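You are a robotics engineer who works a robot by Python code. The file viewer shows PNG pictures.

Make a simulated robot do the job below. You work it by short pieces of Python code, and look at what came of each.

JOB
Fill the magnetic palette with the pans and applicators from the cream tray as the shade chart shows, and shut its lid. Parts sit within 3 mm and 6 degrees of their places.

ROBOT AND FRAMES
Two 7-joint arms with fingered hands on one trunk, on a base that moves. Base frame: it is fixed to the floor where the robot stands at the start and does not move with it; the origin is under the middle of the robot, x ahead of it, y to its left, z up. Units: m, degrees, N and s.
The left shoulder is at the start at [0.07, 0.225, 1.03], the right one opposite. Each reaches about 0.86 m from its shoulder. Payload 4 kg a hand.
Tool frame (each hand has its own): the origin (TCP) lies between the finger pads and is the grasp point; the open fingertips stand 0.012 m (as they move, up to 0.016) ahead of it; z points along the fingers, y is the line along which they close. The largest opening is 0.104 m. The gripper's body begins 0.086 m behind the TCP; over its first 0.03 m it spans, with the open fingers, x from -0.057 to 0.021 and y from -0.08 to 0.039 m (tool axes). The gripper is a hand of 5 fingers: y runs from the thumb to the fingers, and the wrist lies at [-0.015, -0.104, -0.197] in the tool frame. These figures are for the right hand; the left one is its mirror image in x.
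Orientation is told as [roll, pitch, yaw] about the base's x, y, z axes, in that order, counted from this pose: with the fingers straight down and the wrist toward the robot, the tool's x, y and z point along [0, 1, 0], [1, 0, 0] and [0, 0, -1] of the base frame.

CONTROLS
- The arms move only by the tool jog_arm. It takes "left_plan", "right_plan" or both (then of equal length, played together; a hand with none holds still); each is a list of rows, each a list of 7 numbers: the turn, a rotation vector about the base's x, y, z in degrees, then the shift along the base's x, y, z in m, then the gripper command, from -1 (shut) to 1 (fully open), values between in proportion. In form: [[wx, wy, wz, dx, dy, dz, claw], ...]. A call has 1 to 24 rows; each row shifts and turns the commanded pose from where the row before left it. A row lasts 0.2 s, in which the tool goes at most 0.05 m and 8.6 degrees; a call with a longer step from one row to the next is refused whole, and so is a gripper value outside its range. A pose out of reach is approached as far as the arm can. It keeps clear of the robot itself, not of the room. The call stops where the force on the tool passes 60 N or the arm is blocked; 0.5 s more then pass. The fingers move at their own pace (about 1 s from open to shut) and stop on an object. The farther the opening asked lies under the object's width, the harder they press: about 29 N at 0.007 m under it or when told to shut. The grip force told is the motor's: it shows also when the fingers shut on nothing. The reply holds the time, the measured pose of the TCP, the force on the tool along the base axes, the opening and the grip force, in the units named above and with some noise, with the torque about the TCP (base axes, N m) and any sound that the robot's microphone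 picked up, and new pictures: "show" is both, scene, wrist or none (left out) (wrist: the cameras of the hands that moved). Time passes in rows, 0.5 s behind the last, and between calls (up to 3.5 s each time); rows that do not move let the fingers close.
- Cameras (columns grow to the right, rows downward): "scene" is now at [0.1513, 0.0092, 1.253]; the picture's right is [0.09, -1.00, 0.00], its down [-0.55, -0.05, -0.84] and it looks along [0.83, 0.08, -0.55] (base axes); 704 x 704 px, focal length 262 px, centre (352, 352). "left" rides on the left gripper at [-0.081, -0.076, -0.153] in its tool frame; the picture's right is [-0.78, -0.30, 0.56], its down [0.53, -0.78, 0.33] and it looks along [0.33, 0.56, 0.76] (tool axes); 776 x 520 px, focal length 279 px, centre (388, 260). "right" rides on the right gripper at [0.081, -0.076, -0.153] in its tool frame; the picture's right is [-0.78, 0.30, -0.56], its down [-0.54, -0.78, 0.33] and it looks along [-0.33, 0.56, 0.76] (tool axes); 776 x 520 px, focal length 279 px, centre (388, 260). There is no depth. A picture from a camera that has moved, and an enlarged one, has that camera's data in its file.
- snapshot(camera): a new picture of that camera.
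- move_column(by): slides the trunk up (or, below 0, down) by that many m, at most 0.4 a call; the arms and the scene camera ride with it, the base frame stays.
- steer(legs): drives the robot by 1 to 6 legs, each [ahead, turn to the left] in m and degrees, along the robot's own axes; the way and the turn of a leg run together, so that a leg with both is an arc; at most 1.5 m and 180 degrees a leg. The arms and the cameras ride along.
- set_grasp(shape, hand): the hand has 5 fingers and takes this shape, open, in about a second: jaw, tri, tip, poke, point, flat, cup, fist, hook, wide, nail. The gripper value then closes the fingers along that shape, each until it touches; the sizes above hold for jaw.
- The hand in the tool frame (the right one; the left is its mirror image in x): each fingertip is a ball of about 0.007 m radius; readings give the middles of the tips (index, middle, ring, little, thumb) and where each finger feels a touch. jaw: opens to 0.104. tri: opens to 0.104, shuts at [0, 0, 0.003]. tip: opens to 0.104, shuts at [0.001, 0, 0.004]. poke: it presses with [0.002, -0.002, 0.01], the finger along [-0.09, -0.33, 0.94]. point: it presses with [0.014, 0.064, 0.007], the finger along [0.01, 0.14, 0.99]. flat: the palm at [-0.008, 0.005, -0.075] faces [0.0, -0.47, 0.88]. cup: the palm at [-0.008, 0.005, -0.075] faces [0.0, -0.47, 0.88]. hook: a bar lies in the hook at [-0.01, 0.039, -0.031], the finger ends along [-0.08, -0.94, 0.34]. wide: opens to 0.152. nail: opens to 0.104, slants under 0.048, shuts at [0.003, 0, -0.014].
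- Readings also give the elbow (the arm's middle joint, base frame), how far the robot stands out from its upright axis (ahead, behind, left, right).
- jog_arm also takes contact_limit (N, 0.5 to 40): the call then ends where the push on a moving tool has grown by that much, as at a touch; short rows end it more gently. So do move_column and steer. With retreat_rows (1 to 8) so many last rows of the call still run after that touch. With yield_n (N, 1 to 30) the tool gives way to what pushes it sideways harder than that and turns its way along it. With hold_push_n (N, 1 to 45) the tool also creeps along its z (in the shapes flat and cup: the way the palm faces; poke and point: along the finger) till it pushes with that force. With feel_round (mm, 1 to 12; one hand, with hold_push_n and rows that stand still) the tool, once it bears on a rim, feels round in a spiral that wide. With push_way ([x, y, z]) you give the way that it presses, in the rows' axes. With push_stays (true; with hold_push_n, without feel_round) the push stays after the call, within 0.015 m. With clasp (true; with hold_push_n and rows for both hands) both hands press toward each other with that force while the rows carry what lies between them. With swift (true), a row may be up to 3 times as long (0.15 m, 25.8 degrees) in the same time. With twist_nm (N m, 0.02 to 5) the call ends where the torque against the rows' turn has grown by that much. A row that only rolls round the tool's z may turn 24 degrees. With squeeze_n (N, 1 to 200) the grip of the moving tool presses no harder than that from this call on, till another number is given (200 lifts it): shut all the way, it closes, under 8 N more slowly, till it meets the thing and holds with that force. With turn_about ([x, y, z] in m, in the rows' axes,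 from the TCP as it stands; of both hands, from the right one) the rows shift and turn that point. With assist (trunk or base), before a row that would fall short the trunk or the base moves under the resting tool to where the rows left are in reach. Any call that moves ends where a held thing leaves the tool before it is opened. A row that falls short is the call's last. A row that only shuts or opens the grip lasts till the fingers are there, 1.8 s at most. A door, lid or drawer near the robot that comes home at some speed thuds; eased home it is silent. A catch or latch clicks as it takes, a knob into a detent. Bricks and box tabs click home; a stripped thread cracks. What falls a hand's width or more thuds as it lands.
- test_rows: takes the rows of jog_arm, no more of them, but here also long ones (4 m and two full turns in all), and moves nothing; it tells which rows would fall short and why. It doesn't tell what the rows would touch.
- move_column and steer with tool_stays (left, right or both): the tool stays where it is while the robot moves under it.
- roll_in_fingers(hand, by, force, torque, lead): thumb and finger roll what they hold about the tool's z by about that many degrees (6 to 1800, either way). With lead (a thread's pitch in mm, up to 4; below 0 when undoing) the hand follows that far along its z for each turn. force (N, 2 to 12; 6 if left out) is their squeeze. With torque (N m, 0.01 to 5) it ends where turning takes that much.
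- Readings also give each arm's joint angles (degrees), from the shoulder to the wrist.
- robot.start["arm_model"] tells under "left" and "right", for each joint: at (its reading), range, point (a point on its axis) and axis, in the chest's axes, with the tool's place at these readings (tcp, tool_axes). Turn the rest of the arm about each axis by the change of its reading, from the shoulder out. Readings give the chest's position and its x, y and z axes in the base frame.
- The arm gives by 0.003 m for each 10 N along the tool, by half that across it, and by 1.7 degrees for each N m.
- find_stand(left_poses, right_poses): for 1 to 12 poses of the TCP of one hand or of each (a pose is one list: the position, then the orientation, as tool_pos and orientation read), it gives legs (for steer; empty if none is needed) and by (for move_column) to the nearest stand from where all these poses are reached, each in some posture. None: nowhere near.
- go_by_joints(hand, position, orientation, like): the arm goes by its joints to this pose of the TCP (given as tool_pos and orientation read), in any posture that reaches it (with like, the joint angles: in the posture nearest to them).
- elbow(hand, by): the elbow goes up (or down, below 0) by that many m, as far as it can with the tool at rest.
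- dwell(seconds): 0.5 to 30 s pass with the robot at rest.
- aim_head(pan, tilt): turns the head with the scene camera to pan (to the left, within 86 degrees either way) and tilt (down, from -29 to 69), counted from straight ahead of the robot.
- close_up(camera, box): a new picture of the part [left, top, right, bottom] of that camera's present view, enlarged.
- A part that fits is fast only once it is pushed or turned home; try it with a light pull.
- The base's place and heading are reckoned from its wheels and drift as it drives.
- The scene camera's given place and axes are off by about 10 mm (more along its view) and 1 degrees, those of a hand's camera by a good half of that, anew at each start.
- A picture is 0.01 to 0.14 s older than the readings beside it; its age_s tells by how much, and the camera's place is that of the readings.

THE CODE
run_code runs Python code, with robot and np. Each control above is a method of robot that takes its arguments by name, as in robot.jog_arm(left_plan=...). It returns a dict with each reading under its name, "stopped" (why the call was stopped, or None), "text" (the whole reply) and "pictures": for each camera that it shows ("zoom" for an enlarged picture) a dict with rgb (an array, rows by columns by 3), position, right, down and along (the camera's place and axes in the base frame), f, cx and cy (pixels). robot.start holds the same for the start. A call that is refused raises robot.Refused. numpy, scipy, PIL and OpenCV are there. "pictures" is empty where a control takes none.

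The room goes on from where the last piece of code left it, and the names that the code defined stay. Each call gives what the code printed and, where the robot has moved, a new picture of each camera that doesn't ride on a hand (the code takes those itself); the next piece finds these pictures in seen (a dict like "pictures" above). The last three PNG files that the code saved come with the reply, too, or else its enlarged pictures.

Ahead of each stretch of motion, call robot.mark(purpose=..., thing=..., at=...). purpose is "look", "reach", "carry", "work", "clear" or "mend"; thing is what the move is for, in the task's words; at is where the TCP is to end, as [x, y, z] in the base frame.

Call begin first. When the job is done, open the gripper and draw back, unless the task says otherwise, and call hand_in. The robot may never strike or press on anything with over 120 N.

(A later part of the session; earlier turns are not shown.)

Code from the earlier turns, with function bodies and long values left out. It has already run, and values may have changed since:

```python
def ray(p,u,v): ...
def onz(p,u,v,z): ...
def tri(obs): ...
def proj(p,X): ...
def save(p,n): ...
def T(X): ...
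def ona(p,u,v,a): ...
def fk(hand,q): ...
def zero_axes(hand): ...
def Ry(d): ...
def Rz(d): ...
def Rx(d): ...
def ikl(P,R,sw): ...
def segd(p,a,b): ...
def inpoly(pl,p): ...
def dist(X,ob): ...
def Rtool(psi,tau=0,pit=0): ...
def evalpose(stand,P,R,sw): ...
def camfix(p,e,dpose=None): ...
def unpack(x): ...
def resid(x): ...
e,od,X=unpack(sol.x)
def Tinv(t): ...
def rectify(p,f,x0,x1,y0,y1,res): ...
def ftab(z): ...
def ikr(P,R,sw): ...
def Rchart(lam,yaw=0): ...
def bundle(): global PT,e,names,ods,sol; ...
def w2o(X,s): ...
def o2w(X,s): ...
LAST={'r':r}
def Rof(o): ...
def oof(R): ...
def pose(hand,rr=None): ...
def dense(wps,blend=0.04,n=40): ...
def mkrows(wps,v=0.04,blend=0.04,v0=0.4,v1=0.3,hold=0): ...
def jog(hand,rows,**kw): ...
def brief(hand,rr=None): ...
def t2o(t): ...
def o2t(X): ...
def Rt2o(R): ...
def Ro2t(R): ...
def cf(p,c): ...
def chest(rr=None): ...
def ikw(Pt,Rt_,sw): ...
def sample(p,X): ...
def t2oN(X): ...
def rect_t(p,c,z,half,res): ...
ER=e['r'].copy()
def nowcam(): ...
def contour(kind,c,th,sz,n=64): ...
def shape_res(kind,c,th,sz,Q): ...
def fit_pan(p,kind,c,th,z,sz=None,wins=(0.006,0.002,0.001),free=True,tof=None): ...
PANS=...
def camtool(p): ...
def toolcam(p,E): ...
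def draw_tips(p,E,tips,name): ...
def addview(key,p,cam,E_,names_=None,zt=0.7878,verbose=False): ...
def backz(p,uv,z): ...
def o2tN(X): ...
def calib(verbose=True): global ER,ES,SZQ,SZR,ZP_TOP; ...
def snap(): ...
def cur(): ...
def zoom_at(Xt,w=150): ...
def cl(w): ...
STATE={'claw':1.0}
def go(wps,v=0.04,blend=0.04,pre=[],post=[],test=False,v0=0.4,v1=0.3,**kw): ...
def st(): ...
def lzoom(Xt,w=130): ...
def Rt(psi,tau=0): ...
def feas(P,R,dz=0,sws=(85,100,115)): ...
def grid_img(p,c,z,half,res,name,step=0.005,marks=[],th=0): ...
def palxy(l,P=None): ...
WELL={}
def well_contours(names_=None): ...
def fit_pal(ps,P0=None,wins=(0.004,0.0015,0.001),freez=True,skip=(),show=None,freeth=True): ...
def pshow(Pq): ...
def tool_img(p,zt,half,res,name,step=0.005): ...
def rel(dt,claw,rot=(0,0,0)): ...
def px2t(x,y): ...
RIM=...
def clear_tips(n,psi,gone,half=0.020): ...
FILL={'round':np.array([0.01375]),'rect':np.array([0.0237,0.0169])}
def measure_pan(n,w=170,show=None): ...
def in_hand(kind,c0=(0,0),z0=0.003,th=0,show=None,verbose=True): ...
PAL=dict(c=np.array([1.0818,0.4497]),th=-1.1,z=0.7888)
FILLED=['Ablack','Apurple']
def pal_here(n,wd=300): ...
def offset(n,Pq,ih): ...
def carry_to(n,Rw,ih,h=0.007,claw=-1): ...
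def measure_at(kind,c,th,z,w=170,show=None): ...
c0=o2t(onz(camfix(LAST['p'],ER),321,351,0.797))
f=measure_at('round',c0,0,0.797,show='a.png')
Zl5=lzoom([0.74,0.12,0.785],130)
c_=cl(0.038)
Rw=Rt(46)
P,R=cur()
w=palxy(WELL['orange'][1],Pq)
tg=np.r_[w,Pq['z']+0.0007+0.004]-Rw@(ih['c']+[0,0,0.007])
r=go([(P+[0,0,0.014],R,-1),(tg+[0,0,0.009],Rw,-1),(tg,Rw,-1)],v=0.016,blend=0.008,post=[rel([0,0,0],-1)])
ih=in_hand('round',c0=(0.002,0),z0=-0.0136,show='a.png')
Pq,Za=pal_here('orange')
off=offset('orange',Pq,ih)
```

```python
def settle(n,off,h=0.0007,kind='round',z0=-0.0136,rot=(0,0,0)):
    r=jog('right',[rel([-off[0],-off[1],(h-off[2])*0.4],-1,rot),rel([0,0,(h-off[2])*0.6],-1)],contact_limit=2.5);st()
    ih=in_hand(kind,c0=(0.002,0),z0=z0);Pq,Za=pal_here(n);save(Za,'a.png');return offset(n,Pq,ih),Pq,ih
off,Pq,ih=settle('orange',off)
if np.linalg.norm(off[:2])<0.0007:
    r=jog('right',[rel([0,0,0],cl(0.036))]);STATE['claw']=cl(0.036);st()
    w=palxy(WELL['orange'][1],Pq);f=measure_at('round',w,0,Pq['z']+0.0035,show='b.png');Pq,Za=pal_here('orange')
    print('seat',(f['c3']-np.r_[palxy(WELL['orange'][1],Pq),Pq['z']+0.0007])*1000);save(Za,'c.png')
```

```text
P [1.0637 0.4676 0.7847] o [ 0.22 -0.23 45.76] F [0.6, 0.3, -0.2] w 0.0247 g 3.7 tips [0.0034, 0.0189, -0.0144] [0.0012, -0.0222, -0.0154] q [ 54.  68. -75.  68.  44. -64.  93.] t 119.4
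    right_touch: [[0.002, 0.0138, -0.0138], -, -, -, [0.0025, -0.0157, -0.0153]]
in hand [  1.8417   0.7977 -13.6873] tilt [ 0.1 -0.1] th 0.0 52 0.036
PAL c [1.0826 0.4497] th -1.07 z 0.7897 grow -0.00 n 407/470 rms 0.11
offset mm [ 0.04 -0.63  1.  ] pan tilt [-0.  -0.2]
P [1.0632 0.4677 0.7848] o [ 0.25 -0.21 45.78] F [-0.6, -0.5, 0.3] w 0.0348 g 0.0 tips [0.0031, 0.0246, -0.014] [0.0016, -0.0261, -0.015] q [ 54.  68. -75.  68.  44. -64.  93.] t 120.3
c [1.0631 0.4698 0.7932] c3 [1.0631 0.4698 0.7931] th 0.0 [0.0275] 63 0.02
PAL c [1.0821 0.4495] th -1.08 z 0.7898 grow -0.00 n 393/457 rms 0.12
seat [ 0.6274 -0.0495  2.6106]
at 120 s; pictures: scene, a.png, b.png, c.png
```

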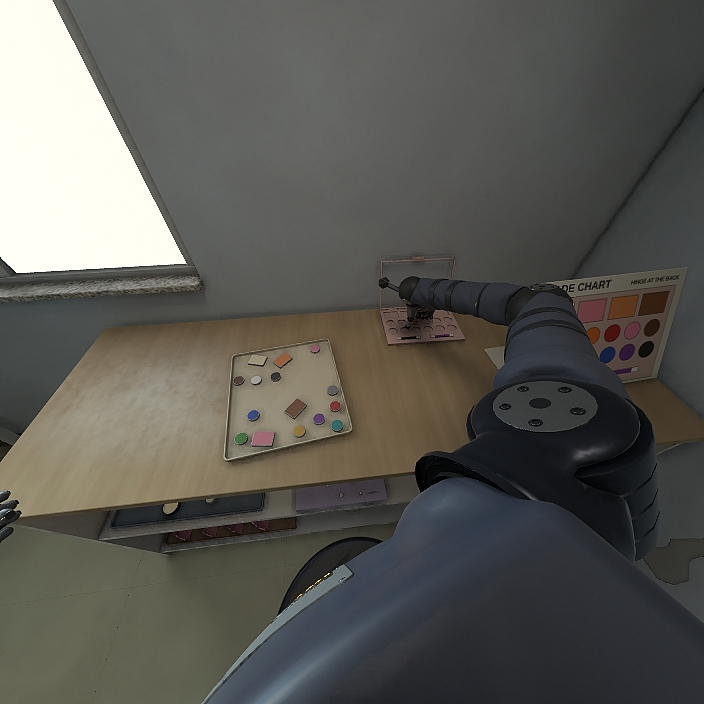

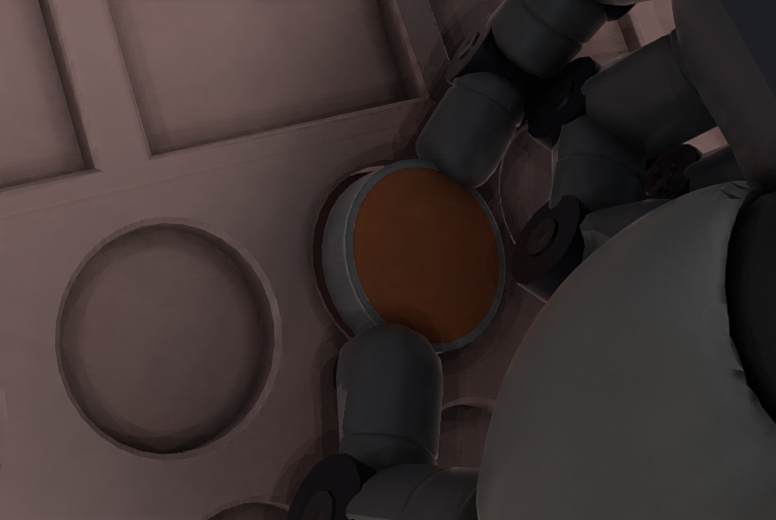

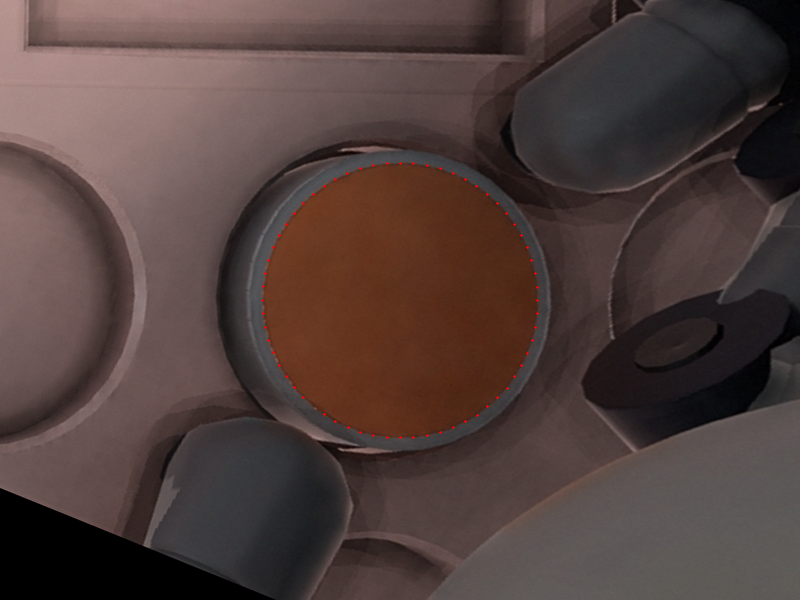

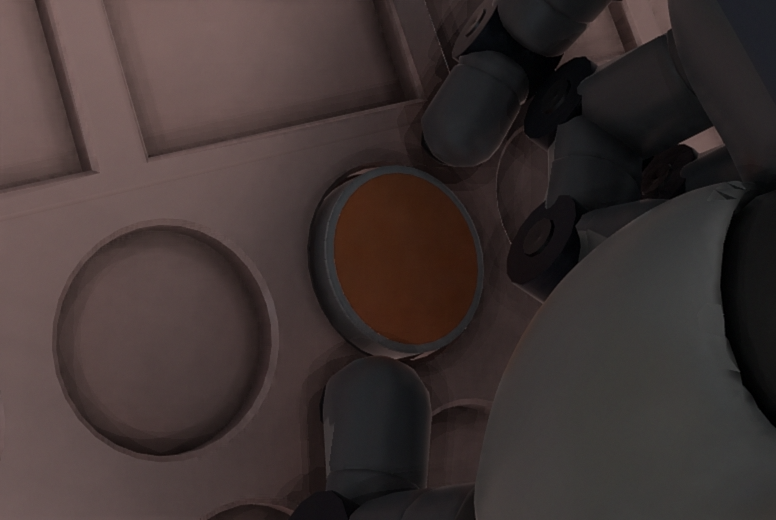

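```python
FILLED.append('orange');PANS['orange']['gone']=True
OPEN=cl(0.038)
def approach(n,psi,tau=0,op=None,hz=0.789):
    op=OPEN if op is None else op
    d=PANS[n];Rw=Rt(psi,tau);tg=np.r_[d['c'][:2],hz+0.0136]-Rw@[0.0018,0,-0.0136];P,R=cur()
    robot.mark(purpose='reach',thing=NAME(n),at=t2o(tg-[0,0,0.0135]).tolist())
    wp=[(np.r_[P[:2],0.818],R,STATE['claw']),(np.r_[tg[:2],0.818],Rw,op),(tg,Rw,op)]
    t=go(wp,test=True,v=0.045,v0=0.25,v1=0.2)
    if not t.startswith('every'): print(t);return None
    r=go(wp,v=0.045,v0=0.25,v1=0.2);st()
    f=measure_at(d['kind'],d['c'],d['th'],ZP_TOP);P,R=cur()
    print('pan in tool',(R.T@(f['c3']-P)*1000).round(1));return f
def NAME(n): return (n[1:]+' square pan') if n[0]=='R' else n+' round pan'
def grab(n,f,sq=3.5,op=None,yoff=0):
    op=OPEN if op is None else op
    P,R=cur();d=f['c3']-(P+R@[0.0018,yoff,-0.0138])
    rows=[rel([d[0],d[1],d[2]*0.35],op),rel([0,0,d[2]*0.35],op)]+[rel([0,0,0],op)]*3+[rel([0,0,0],-1)]*3
    r=jog('right',rows,hold_push_n=3,squeeze_n=sq);STATE['claw']=-1;st()
    return in_hand('round',c0=(0.002,0),z0=-0.0136,show='a.png')
def carry_to(n,Rw,ih,h=0.0045,claw=-1,zc=0.810):
    w=palxy(WELL[n][1]);tg=np.r_[w,PAL['z']+0.0007+h]-Rw@(ih['c']+ih['R']@[0,0,0.007]);P,R=cur()
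    robot.mark(purpose='carry',thing=NAME(n),at=t2o(tg-[0,0,h-0.0007]).tolist())
    wp=[(np.r_[P[:2],zc],R,claw),(np.r_[tg[:2],zc+0.003],Rw,claw),(tg,Rw,claw)]
    t=go(wp,test=True,v=0.045,v0=0.2,v1=0.15,blend=0.025)
    if not t.startswith('every'): print(t);return None
    r=go(wp,v=0.045,v0=0.2,v1=0.15,blend=0.025);st();return r
PAL=dict(c=np.array([1.082,0.4496]),th=-1.09,z=0.7892)
f=approach('black',130)
pl=robot.snapshot(camera='left')['pictures']['left'];P,R=cur()
Zl6=lzoom(P+[0,0,0.02],130);save(Zl6,'a.png');Zr6=zoom_at(P+[0,0,0.02],260);save(Zr6,'b.png');TP6=(P,R)
```

```text
P [0.6102 0.2815 0.7884] o [ -0.35  -0.01 129.82] F [-0.6, 0.1, 0.5] w 0.0368 g 0.1 tips [0.0024, 0.026, -0.0139] [0.0016, -0.0261, -0.015] q [ 61.  41. -83.  93.  36. -56.  59.] t 123.7
c [0.6103 0.2829 0.7887] c3 [0.6103 0.2826 0.789 ] th -0.0 [0.0276] 51 0.03
pan in tool [-0.8  0.8 -0.6]
at 124 s; pictures: scene, a.png, b.png
```

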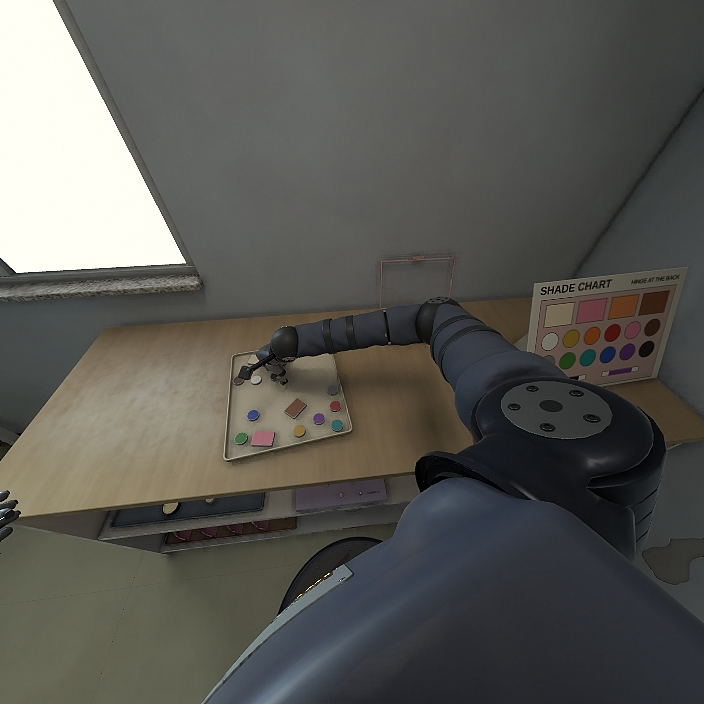

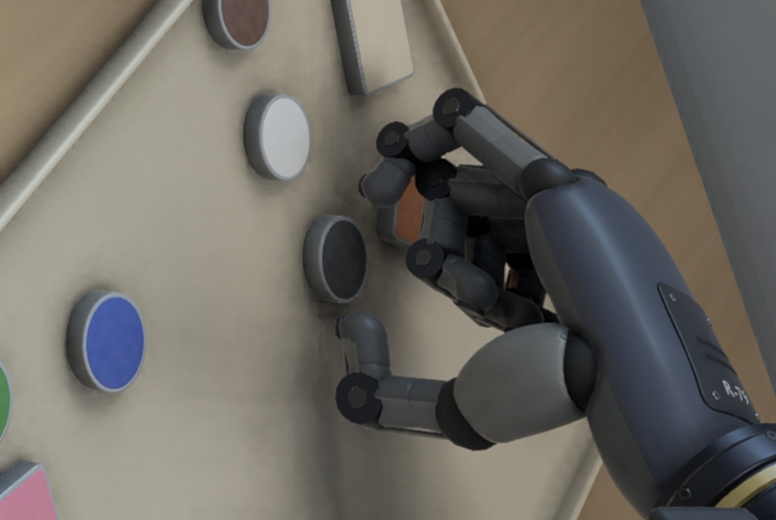

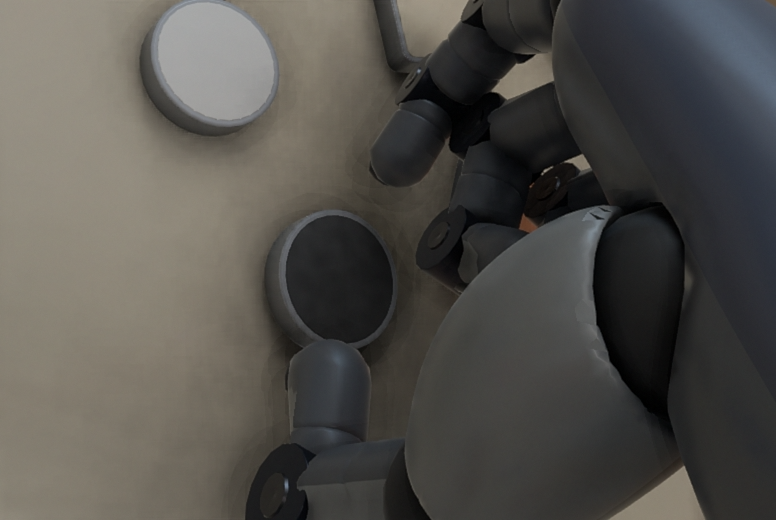

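```python
pcl=camfix(Zl6,e['l']);pcr=camfix(Zr6,ER)
fl=fit_pan(pcl,'round',f['c3'],0,f['c3'][2],wins=(0.008,0.003,0.001));sh=f['c3']-fl['c'];pcl['position']=pcl['position']+Rt2o(np.eye(3))@sh
for nm,a,b in [('thumb IP',(357,397),(275,494)),('index DIP',(392,139),(412,87)),('index PIP',(452,106),(476,8)),('middle DIP',(423,258),(440,236))]:
    X,res=tri([(pcl,*a),(pcr,*b)]);print(nm,(TP6[1].T@(o2t(X)-TP6[0])*1000).round(1),np.round(np.array(res)*1000,1))
ih=grab('black',f)
if ih and ih['n']>30 and 0.02<LAST['r']['right_width']<0.03:
    r=carry_to('black',Rt(50),ih)
    ih=in_hand('round',c0=(0.002,0),z0=-0.0136,show='a.png');Pq,Za=pal_here('black');off=offset('black',Pq,ih);save(LAST['p'],'b.png');print('elbow',o2t(r['right_elbow']))
```

```text
thumb IP [  7.  -46.8 -19.1] [0. 0.]
index DIP [  5.3  43.9 -15.7] [0.6 0.6]
index PIP [  6.9  56.1 -36.9] [1.7 1.7]
middle DIP [ -3.3   5.2 -29.5] [0.3 0.3]
P [0.6115 0.2845 0.7761] o [ -0.27  -0.19 129.75] F [-0.5, 0.3, 1.6] w 0.0278 g 3.2 tips [0.0023, 0.0197, -0.0152] [0.0012, -0.0219, -0.0161] q [ 60.  40. -83.  91.  35. -54.  59.] t 125.8
    right_touch: [[0.0041, 0.0148, -0.0122], -, -, -, [0.0021, -0.016, -0.0141]]
in hand [  2.0255   0.8248 -14.1874] tilt [0.3 0.1] th 0.0 42 0.028
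P [1.1811 0.4265 0.786 ] o [ 0.05  0.05 50.53] F [0.6, 0.7, -0.3] w 0.0254 g 3.7 tips [0.0021, 0.0207, -0.0151] [0.002, -0.022, -0.015] q [ 44.  84. -76.  73.  51. -47.  87.] t 129.8
    right_touch: [[0.0031, 0.0136, -0.0148], -, -, -, [0.0016, -0.0144, -0.0142]]
in hand [  2.0777   1.2785 -12.6603] tilt [ 0.1 -0.4] th -0.0 56 0.046
PAL c [1.0809 0.4502] th -0.97 z 0.7886 grow 0.04 n 492/529 rms 0.12
offset mm [-0.19  0.17  2.36] pan tilt [-0.2  0.3]
elbow [1.1986 0.0787 1.1424]
at 130 s; pictures: scene, a.png, b.png
```

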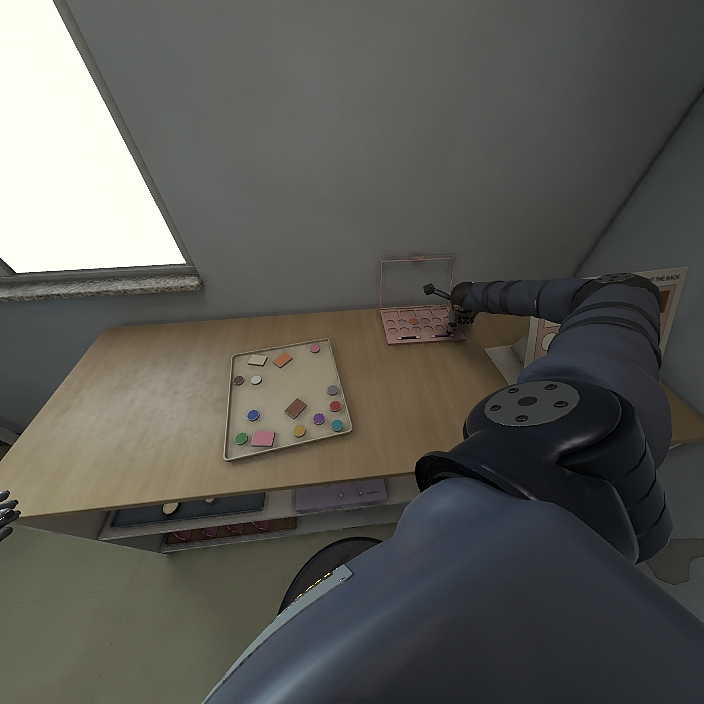

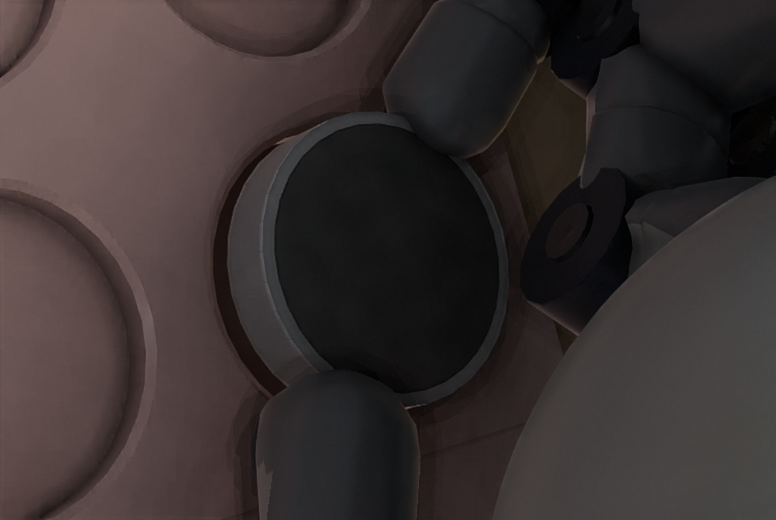

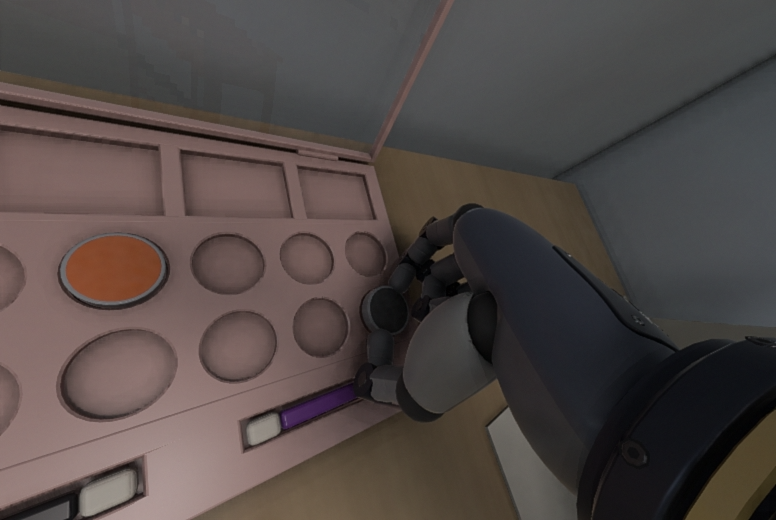

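```python
def release(n,off,h=0.0007,op=None,rot=(0,0,0)):
    op=cl(0.036) if op is None else op
    dz=min(0,h-off[2])
    r=jog('right',[rel([-off[0],-off[1],dz*0.5],-1,rot),rel([0,0,dz*0.5],-1),rel([0,0,0],-1),rel([0,0,0],op)]);STATE['claw']=op;st()
    return seat(n)
def seat(n,show='b.png'):
    k=WELL[n][0];Pq,Za=pal_here(n);w=palxy(WELL[n][1],Pq);f=measure_at(k,w,Pq['th'],Pq['z']+0.0035,show=show)
    if f is None: return False
    d=(f['c3']-np.r_[w,Pq['z']+0.0007])*1000;print('SEAT',n,d.round(2))
    ok=np.linalg.norm(d[:2])<1.6 and 1.2<d[2]<4.0 and f['rms']<0.1
    if ok: FILLED.append(n);PANS[n]['gone']=True
    return ok
print(release('black',off))
```

```text
P [1.182  0.425  0.7839] o [-0.01 -0.06 50.54] F [1.4, -0.8, 0.7] w 0.0357 g 0.1 tips [0.0015, 0.0244, -0.0133] [0.0014, -0.0269, -0.0143] q [ 44.  84. -76.  73.  50. -47.  87.] t 131.5
    right_touch: [[0.0056, 0.0215, -0.0065], -, -, -, -]
PAL c [1.0809 0.4498] th -0.98 z 0.7887 grow 0.05 n 493/522 rms 0.13
c [1.1814 0.4283 0.7922] c3 [1.1814 0.4283 0.7922] th -1.0 [0.0275] 64 0.03
SEAT black [0.81 0.24 2.87]
True
at 132 s; pictures: scene, b.png
```

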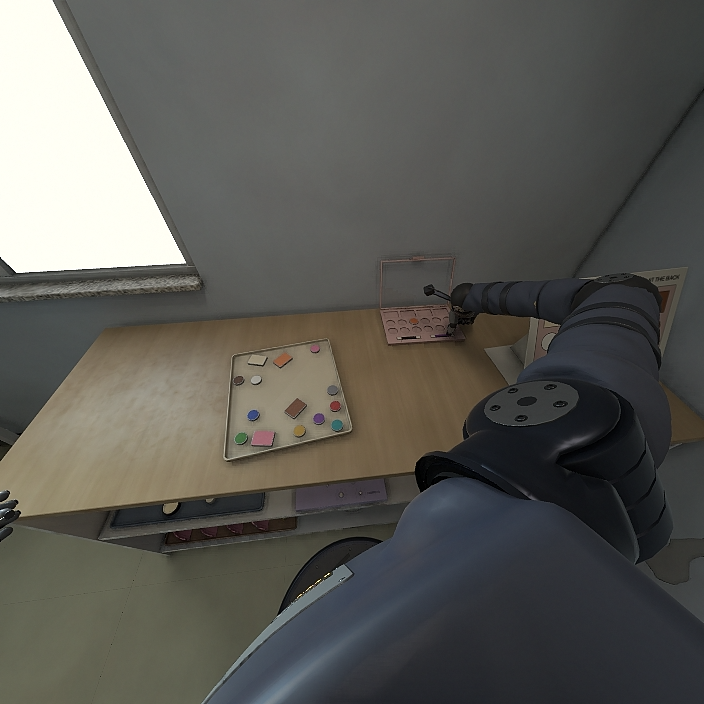

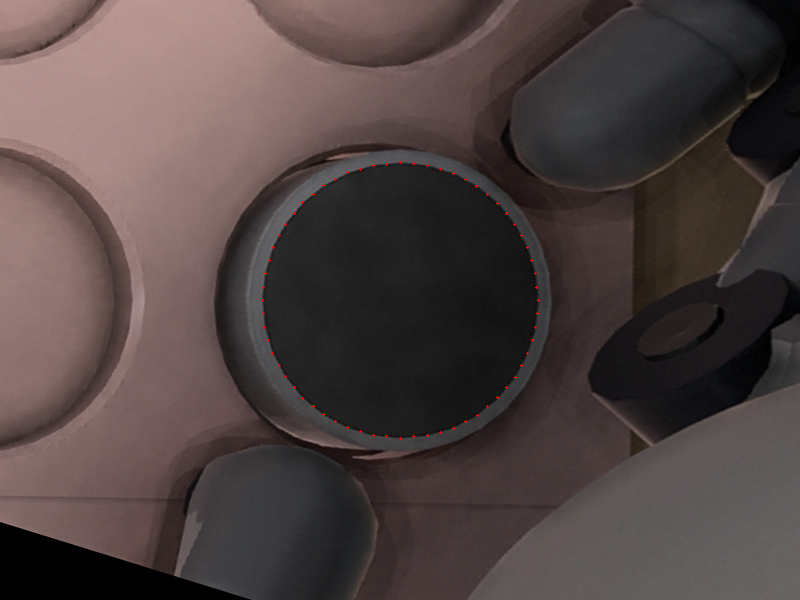

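```python
def lane(n,psi,gone,extra=0,yoff=0):
    d=PANS[n];u=np.array([np.cos(np.radians(psi)),np.sin(np.radians(psi))])
    ys=np.r_[np.linspace(0.026,0.044,5)+extra,-np.linspace(0.026,0.047,5)-extra]+yoff;rad=np.r_[np.full(5,0.0068),np.full(5,0.008)]
    pts=d['c'][:2]+np.outer(ys,u)
    m=min((segd(pts,a,b)-0.0025-rad).min() for a,b in RIM)
    for k,o in PANS.items():
        if k==n or k in gone: continue
        if o['kind']=='round': dd=shape_res('round',o['c'][:2],0,[0.015],pts)
        else:
            L=np.abs((pts-o['c'][:2])@Rz(o['th'])[:2,:2])-[0.025,0.018];dd=np.linalg.norm(np.maximum(L,0),axis=1)+np.minimum(L.max(1),0)
        m=min(m,(dd-rad).min())
    return m
gone=['orange','black']
for n in ['white','brown','blue','Rorange','Rcream','Rbrown','purple','yellow','pink','gray','red','teal','green','Rpink']:
    if n[0]=='R':
        print(n,[(round(p_),round(lane(n,p_,gone,0.008)*1000,1)) for p_ in (PANS[n]['th'],PANS[n]['th']+180)])
    else:
        ps=np.arange(20,200,5);L=np.array([lane(n,p_,gone) for p_ in ps]);o=np.argsort(-L)[:6]
        print(n,[(int(ps[i]),round(L[i]*1000,1)) for i in o],'ok:',ps[L>0.002].tolist())
    gone.append(n)
```

```text
white [(50, np.float64(16.6)), (125, np.float64(16.4)), (120, np.float64(15.0)), (45, np.float64(14.7)), (130, np.float64(13.5)), (55, np.float64(12.9))] ok: [30, 35, 40, 45, 50, 55, 60, 65, 70, 80, 85, 90, 95, 100, 105, 110, 115, 120, 125, 130, 135, 140, 145]
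brown [(100, np.float64(10.8)), (95, np.float64(8.1)), (105, np.float64(6.9)), (90, np.float64(4.1)), (110, np.float64(3.1)), (85, np.float64(0.0))] ok: [90, 95, 100, 105, 110]
blue [(150, np.float64(16.4)), (155, np.float64(15.4)), (160, np.float64(13.5)), (145, np.float64(12.7)), (165, np.float64(11.8)), (40, np.float64(10.7))] ok: [20, 25, 30, 35, 40, 45, 50, 130, 135, 140, 145, 150, 155, 160, 165, 170, 175, 180, 185, 190, 195]
Rorange [(45, np.float64(15.7)), (225, np.float64(12.7))]
Rcream [(-15, np.float64(5.5)), (165, np.float64(7.9))]
Rbrown [(49, np.float64(13.1)), (229, np.float64(17.2))]
purple [(185, np.float64(2.2)), (65, np.float64(2.2)), (60, np.float64(0.3)), (70, np.float64(0.1)), (125, np.float64(-0.3)), (180, np.float64(-0.4))] ok: [65, 185]
yellow [(195, np.float64(10.7)), (190, np.float64(9.5)), (20, np.float64(8.5)), (185, np.float64(8.5)), (180, np.float64(7.8)), (175, np.float64(7.5))] ok: [20, 25, 30, 165, 170, 175, 180, 185, 190, 195]
pink [(40, np.float64(1.2)), (35, np.float64(-0.0)), (155, np.float64(-1.5)), (30, np.float64(-1.6)), (45, np.float64(-2.0)), (150, np.float64(-2.6))] ok: []
gray [(120, np.float64(-3.8)), (115, np.float64(-5.5)), (70, np.float64(-5.5)), (75, np.float64(-5.6)), (125, np.float64(-7.6)), (50, np.float64(-7.7))] ok: []
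red [(115, np.float64(-0.7)), (120, np.float64(-1.2)), (70, np.float64(-3.3)), (110, np.float64(-4.8)), (125, np.float64(-4.9)), (65, np.float64(-6.2))] ok: []
teal [(195, np.float64(-7.9)), (180, np.float64(-7.9)), (185, np.float64(-8.1)), (190, np.float64(-8.1)), (30, np.float64(-8.1)), (100, np.float64(-8.2))] ok: []
green [(65, np.float64(-3.4)), (130, np.float64(-3.8)), (135, np.float64(-4.5)), (70, np.float64(-5.5)), (125, np.float64(-5.9)), (60, np.float64(-5.9))] ok: []
Rpink [(-7, np.float64(10.7)), (173, np.float64(8.7))]
at 132 s; pictures: none, as the robot has not moved
```

```python
def fetch(n,psi,psw=50):
    f=approach(n,psi)
    if f is None or f['n']<30: return None
    P,R=cur();d=f['c3']-(P+R@[0.0018,0,-0.0138])
    if np.linalg.norm(d[:2])>0.0045 or not 0.009<-d[2]<0.019: print('odd',d);return None
    ih=grab(n,f)
    if not(ih and ih['n']>30 and 0.02<LAST['r']['right_width']<0.031 and ih['c'][2]<-0.0125 and np.abs(ih['tilt']).max()<4): print('grip?');return None
    r=carry_to(n,Rt(psw),ih,h=0.005)
    if r is None or r['stopped']: return None
    ih=in_hand('round',c0=(0.002,0),z0=-0.0136,show='a.png');Pq,Za=pal_here(n);off=offset(n,Pq,ih)
    return off,ih,Pq
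def put(n,res):
    off,ih,Pq=res
    if ih['n']<30 or ih['rms']>0.1 or Pq['n']<120 or np.linalg.norm(off[:2])>0.005 or not 0.001<off[2]<0.009: print('check');return False
    h=max(0.0015,0.0015+(-0.0066)-(ih['c'][2]+0.007))
    if np.linalg.norm(off[:2])>0.0012:
        off,Pq,ih=settle(n,off,h=h+0.0003)
        if np.linalg.norm(off[:2])>0.0012: print('still off');return False
    return release(n,off,h=h)
res=fetch('white',60)
if res: print(put('white',res))
```

```text
P [0.5582 0.2738 0.7896] o [-0.3   0.08 59.55] F [-0.6, 0.7, -0.6] w 0.037 g 0.1 tips [0.0017, 0.0251, -0.0144] [0.0007, -0.0262, -0.0148] q [  64.   11.  -81.   66.   32. -100.  116.] t 135.8
c [0.5585 0.2756 0.7887] c3 [0.5584 0.2755 0.7889] th 0.0 [0.0275] 64 0.05
pan in tool [0.7 1.6 0.8]
P [0.5607 0.2729 0.7759] o [-0.17  0.04 59.47] F [0.7, 0.3, 1.4] w 0.0271 g 4.0 tips [0.002, 0.0198, -0.0145] [0.0017, -0.0221, -0.0151] q [ 63.  11. -81.  64.  32. -98. 116.] t 137.9
    right_touch: [[0.0041, 0.0144, -0.0114], -, -, -, [0.0023, -0.0161, -0.0138]]
in hand [  2.53     1.4079 -13.0763] tilt [ 0.  -0.2] th -0.0 51 0.058
P [0.9821 0.4712 0.7864] o [ 0.31 -0.1  50.35] F [0.1, -0.4, 0.4] w 0.0252 g 2.8 tips [0.0012, 0.0199, -0.0133] [0.002, -0.0212, -0.0144] q [ 56.  62. -73.  70.  40. -70.  94.] t 141.3
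    right_touch: [[0.0025, 0.015, -0.0138], -, -, -, [0.0027, -0.0143, -0.0133]]
in hand [  2.8934   1.8152 -12.2972] tilt [-0.2 -1.2] th 0.0 47 0.044
PAL c [1.0805 0.4498] th -0.95 z 0.7886 grow -0.09 n 111/129 rms 0.13
offset mm [0.28 2.89 2.37] pan tilt [-0.9  0.3]
check
False
at 141 s; pictures: scene, a.png
```

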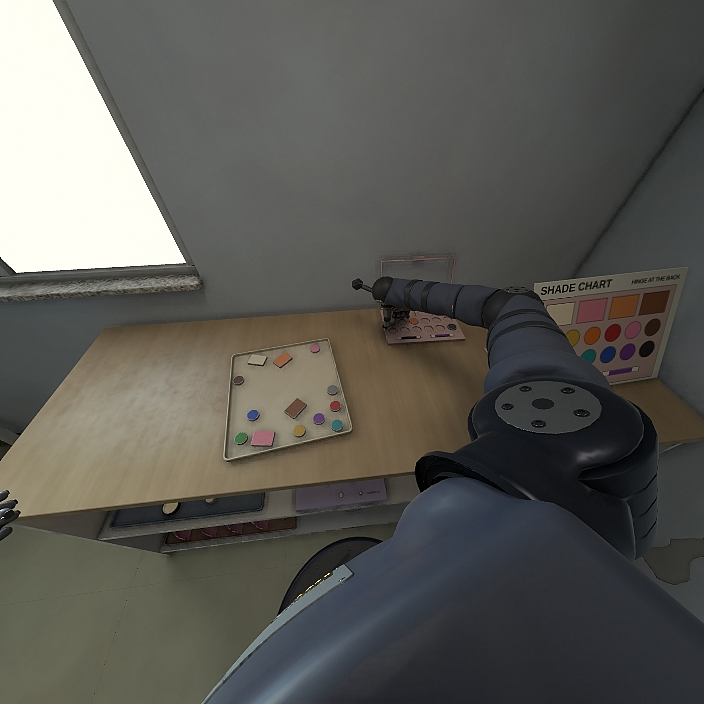

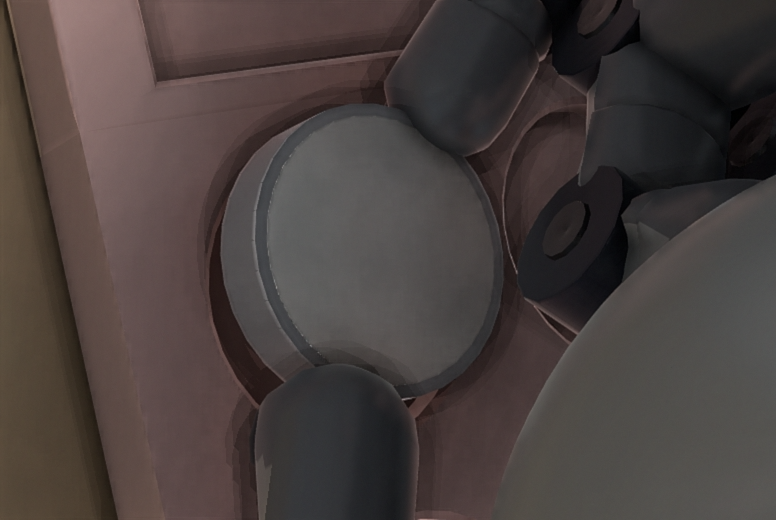

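```python
def settle(n,off,h=0.0007,kind='round',z0=-0.0136,rot=(0,0,0),**kw):
    dz=min(0,h-off[2])
    r=jog('right',[rel([-off[0],-off[1],dz*0.4],-1,rot),rel([0,0,dz*0.6],-1)],contact_limit=2.5,**kw);st()
    ih=in_hand(kind,c0=(0.002,0),z0=z0);Pq,Za=pal_here(n);save(Za,'a.png');return offset(n,Pq,ih),Pq,ih
off,Pq,ih=settle('white',res[0],h=0.0012,squeeze_n=2.5)
if np.linalg.norm(off[:2])<0.0012: print(release('white',off,h=0.001))
```

```text
P [0.9831 0.4675 0.7865] o [ 0.27 -0.13 50.28] F [0.2, -0.2, -1.0] w 0.0257 g 2.5 tips [0.0012, 0.0199, -0.0133] [0.002, -0.0212, -0.0144] q [ 55.  62. -73.  71.  40. -70.  94.] t 142.2
    right_touch: [[0.0029, 0.015, -0.0134], -, -, -, [0.0037, -0.0148, -0.0134]]
in hand [  2.8309   1.903  -12.2159] tilt [-0.5 -1.1] th 0.0 49 0.048
PAL c [1.0817 0.4496] th -0.96 z 0.7895 grow -0.09 n 129/142 rms 0.14
offset mm [ 0.23 -0.6   1.51] pan tilt [-1.   0.1]
P [0.9824 0.4682 0.7856] o [ 0.35 -0.11 50.3 ] F [-0.1, 0.9, -0.4] w 0.0358 g 0.0 tips [0.0021, 0.0248, -0.0135] [0.0012, -0.0254, -0.0146] q [ 55.  62. -73.  71.  40. -70.  94.] t 144.1
PAL c [1.0811 0.4492] th -0.96 z 0.7892 grow -0.06 n 117/133 rms 0.13
c [0.9824 0.471  0.7927] c3 [0.9832 0.4711 0.7917] th -1.0 [0.0273] 64 0.05
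SEAT white [1.67 0.16 1.78]
False
at 144 s; pictures: scene, a.png, b.png
```

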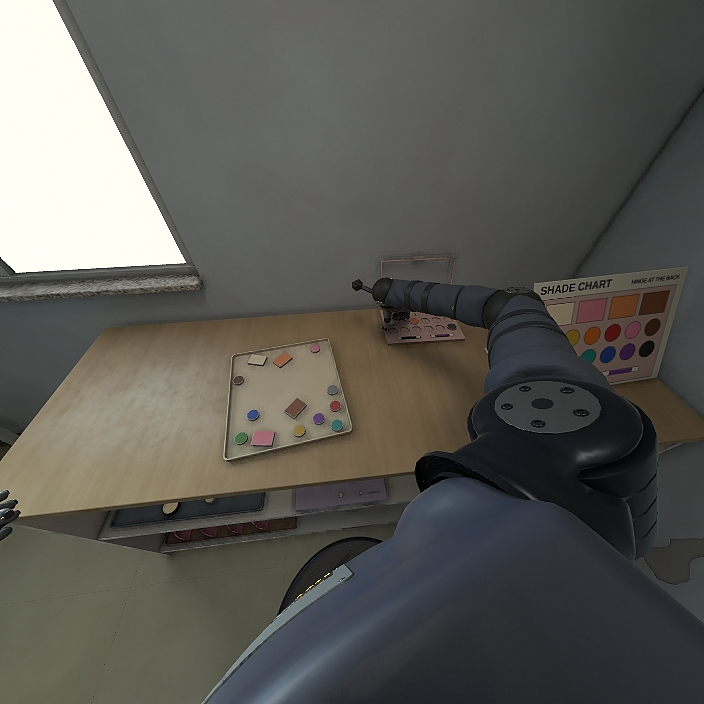

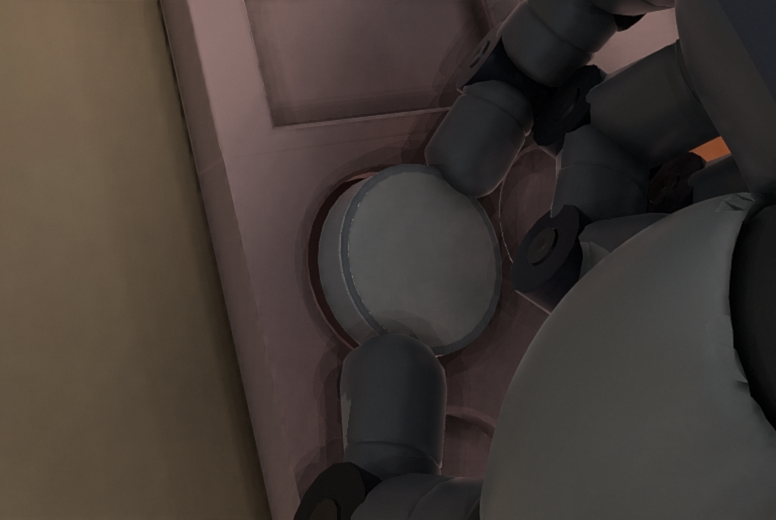

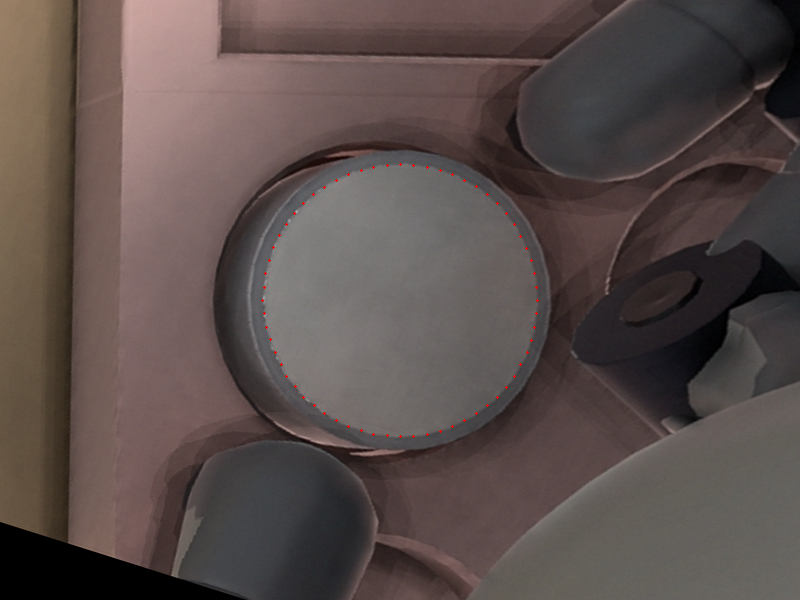

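```python
FILLED.append('white');PANS['white']['gone']=True
FILL={'round':np.array([0.01369]),'rect':np.array([0.02365,0.01685])}
def grab(n,f,sq=2.5,op=None,yoff=0):
    op=OPEN if op is None else op
    P,R=cur();d=f['c3']-(P+R@[0.0018,yoff,-0.0143])
    rows=[rel([d[0],d[1],d[2]*0.35],op),rel([0,0,d[2]*0.35],op)]+[rel([0,0,0],op)]*3+[rel([0,0,0],-1)]*3
    r=jog('right',rows,hold_push_n=3.5,squeeze_n=sq);STATE['claw']=-1;st()
    return in_hand('round',c0=(0.002,0),z0=-0.014,show='a.png')
def put(n,res,zrel=-0.004):
    off,ih,Pq=res
    if ih['n']<30 or ih['rms']>0.1 or Pq['n']<80 or np.linalg.norm(off[:2])>0.005 or not 0.0005<off[2]<0.009: print('check');return False
    h=off[2]-(cur()[0][2]-(Pq['z']+zrel))
    if np.linalg.norm(off[:2])>0.0013:
        off,Pq,ih=settle(n,off,h=h+0.0003,z0=ih['c'][2]);h=off[2]-(cur()[0][2]-(Pq['z']+zrel))
        if np.linalg.norm(off[:2])>0.0013: print('still off');return False
    return release(n,off,h=h)
def seat(n,show='b.png'):
    k=WELL[n][0];Pq,Za=pal_here(n);w=palxy(WELL[n][1],Pq);f=measure_at(k,w,Pq['th'],Pq['z']+0.004,show=show)
    if f is None: return False
    d=(f['c3']-np.r_[w,Pq['z']+0.0007])*1000;d2=(f['c'][:2]-w)*1000;print('SEAT',n,d.round(2),d2.round(2))
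    ok=np.linalg.norm(d2)<1.5 and 1.5<d[2]<4.8 and f['rms']<0.1
    if ok: FILLED.append(n);PANS[n]['gone']=True
    return ok
res=fetch('brown',99)
if res: print(put('brown',res))
```

```text
P [0.5077 0.2794 0.7887] o [ 0.1   0.32 98.89] F [-0.2, -0.5, -0.1] w 0.0368 g 0.0 tips [0.0012, 0.0258, -0.0144] [0.0012, -0.0254, -0.0146] q [ 64.  15. -83.  70.  30. -77.  86.] t 147.8
c [0.5079 0.2795 0.7887] c3 [0.5073 0.2789 0.7899] th -0.0 [0.0276] 59 0.03
pan in tool [ 0.4 -0.5 -1.1]
P [0.5094 0.2786 0.7757] o [ 0.22  0.07 98.93] F [-0.2, 0.8, 3.5] w 0.0264 g 3.1 tips [0.0012, 0.0199, -0.0131] [0.0018, -0.023, -0.015] q [ 63.  15. -83.  69.  28. -75.  87.] t 150.2
    right_touch: [[0.0045, 0.0153, -0.0104], -, -, -, [0.0019, -0.0148, -0.0143]]
in hand [  1.8958   0.7686 -14.1345] tilt [ 0.3 -0.4] th 0.0 56 0.033
P [1.1847 0.4647 0.7848] o [-0.16 -0.07 50.16] F [-1.2, -0.1, 0.3] w 0.0254 g 2.5 tips [0.0017, 0.0201, -0.0124] [0.0018, -0.023, -0.015] q [ 50.  77. -77.  61.  55. -47.  78.] t 154.7
    right_touch: [[0.0028, 0.0148, -0.0136], -, -, -, [0.002, -0.0155, -0.0155]]
in hand [  1.9787   1.034  -13.516 ] tilt [ 2.2 -0.6] th 0.0 53 0.026
PAL c [1.0821 0.4496] th -1.14 z 0.7877 grow 0.04 n 353/394 rms 0.12
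offset mm [ 1.23 -1.04  2.91] pan tilt [0.8 2.1]
P [1.1835 0.4675 0.7847] o [-0.25 -0.21 50.19] F [-0.1, -0.8, 0.3] w 0.0254 g 2.5 tips [0.0017, 0.0201, -0.0124] [0.0018, -0.023, -0.015] q [ 50.  77. -77.  60.  54. -47.  78.] t 155.4
    right_touch: [[0.0027, 0.0151, -0.013], -, -, -, [0.0021, -0.0156, -0.0145]]
in hand [  2.0243   0.9957 -13.5976] tilt [ 2.2 -0.5] th 0.0 53 0.031
PAL c [1.0824 0.4506] th -1.11 z 0.7888 grow 0.02 n 336/388 rms 0.10
offset mm [-0.4   0.63  1.86] pan tilt [0.7 2. ]
P [1.1835 0.4673 0.7851] o [-0.25 -0.24 50.2 ] F [-0.3, 0.1, -0.2] w 0.0353 g 0.1 tips [0.0028, 0.0246, -0.013] [0.0006, -0.0257, -0.0146] q [ 50.  77. -77.  60.  54. -47.  78.] t 157.0
    right_touch: [[0.0048, 0.0211, -0.0065], -, -, -, -]
PAL c [1.0822 0.4508] th -1.11 z 0.7893 grow 0.04 n 340/386 rms 0.13
c [1.1825 0.4689 0.7933] c3 [1.1824 0.4689 0.7934] th -1.1 [0.0274] 64 0.02
SEAT brown [-0.21  0.08  3.44] [-0.11  0.08]
True
at 157 s; pictures: scene, a.png, b.png
```

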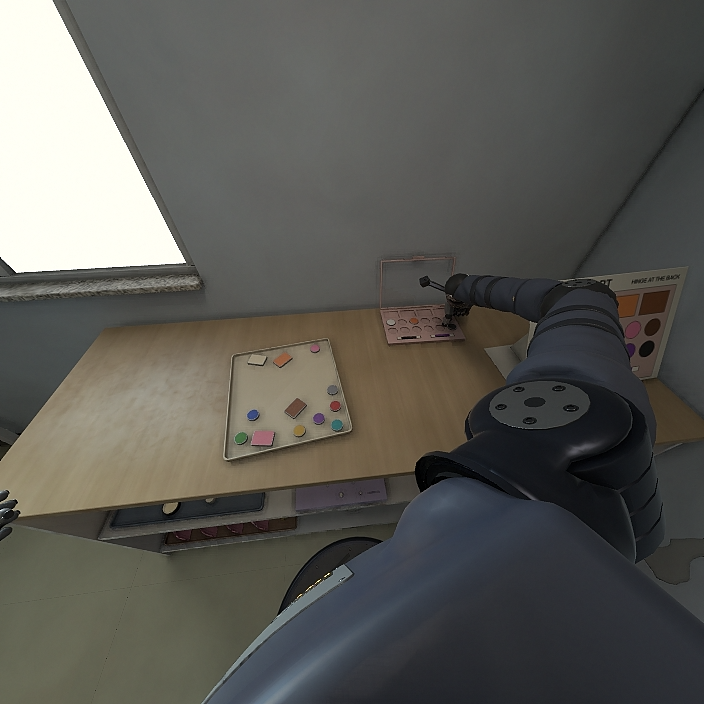

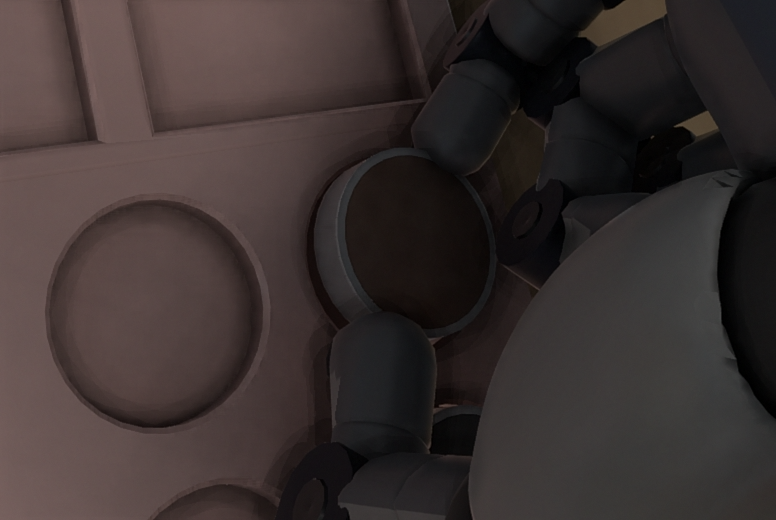

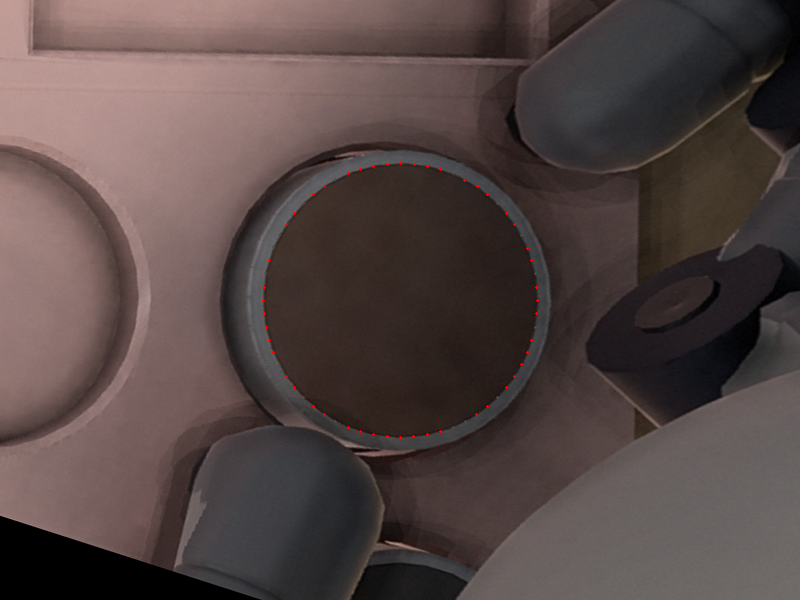

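```python
def shrink(off,k=0.0004):
    o=np.array(off,float);m=np.linalg.norm(o[:2]);o[:2]*=max(0,1-k/max(m,1e-9));return o
_settle=settle;_release=release
def settle(n,off,**kw): return _settle(n,shrink(off),**kw)
def release(n,off,**kw): return _release(n,shrink(off,0.0003),**kw)
res=fetch('blue',135)
if res: print(put('blue',res))
```

```text
P [0.5658 0.1622 0.7882] o [ -0.15   0.4  134.89] F [1.0, 1.3, -0.4] w 0.0359 g 0.0 tips [0.0028, 0.0246, -0.013] [0.0006, -0.0257, -0.0146] q [ 58.  33. -84. 105.  27. -68.  68.] t 161.4
c [0.565  0.1628 0.7887] c3 [0.565  0.1626 0.7889] th 0.0 [0.0274] 30 0.04
pan in tool [ 0.3  0.9 -0.7]
P [0.5658 0.1657 0.7756] o [ -0.12   0.13 134.84] F [0.3, 0.0, 2.4] w 0.0276 g 2.9 tips [0.0017, 0.0197, -0.0135] [0.0019, -0.0216, -0.0154] q [ 56.  33. -85. 103.  26. -67.  68.] t 163.8
    right_touch: [[0.0043, 0.0147, -0.01], -, -, -, [0.0011, -0.0146, -0.0149]]
in hand [  2.0597   0.8245 -14.6409] tilt [ 0.4 -0.6] th 0.0 17 0.062
grip?
at 164 s; pictures: scene, a.png
```

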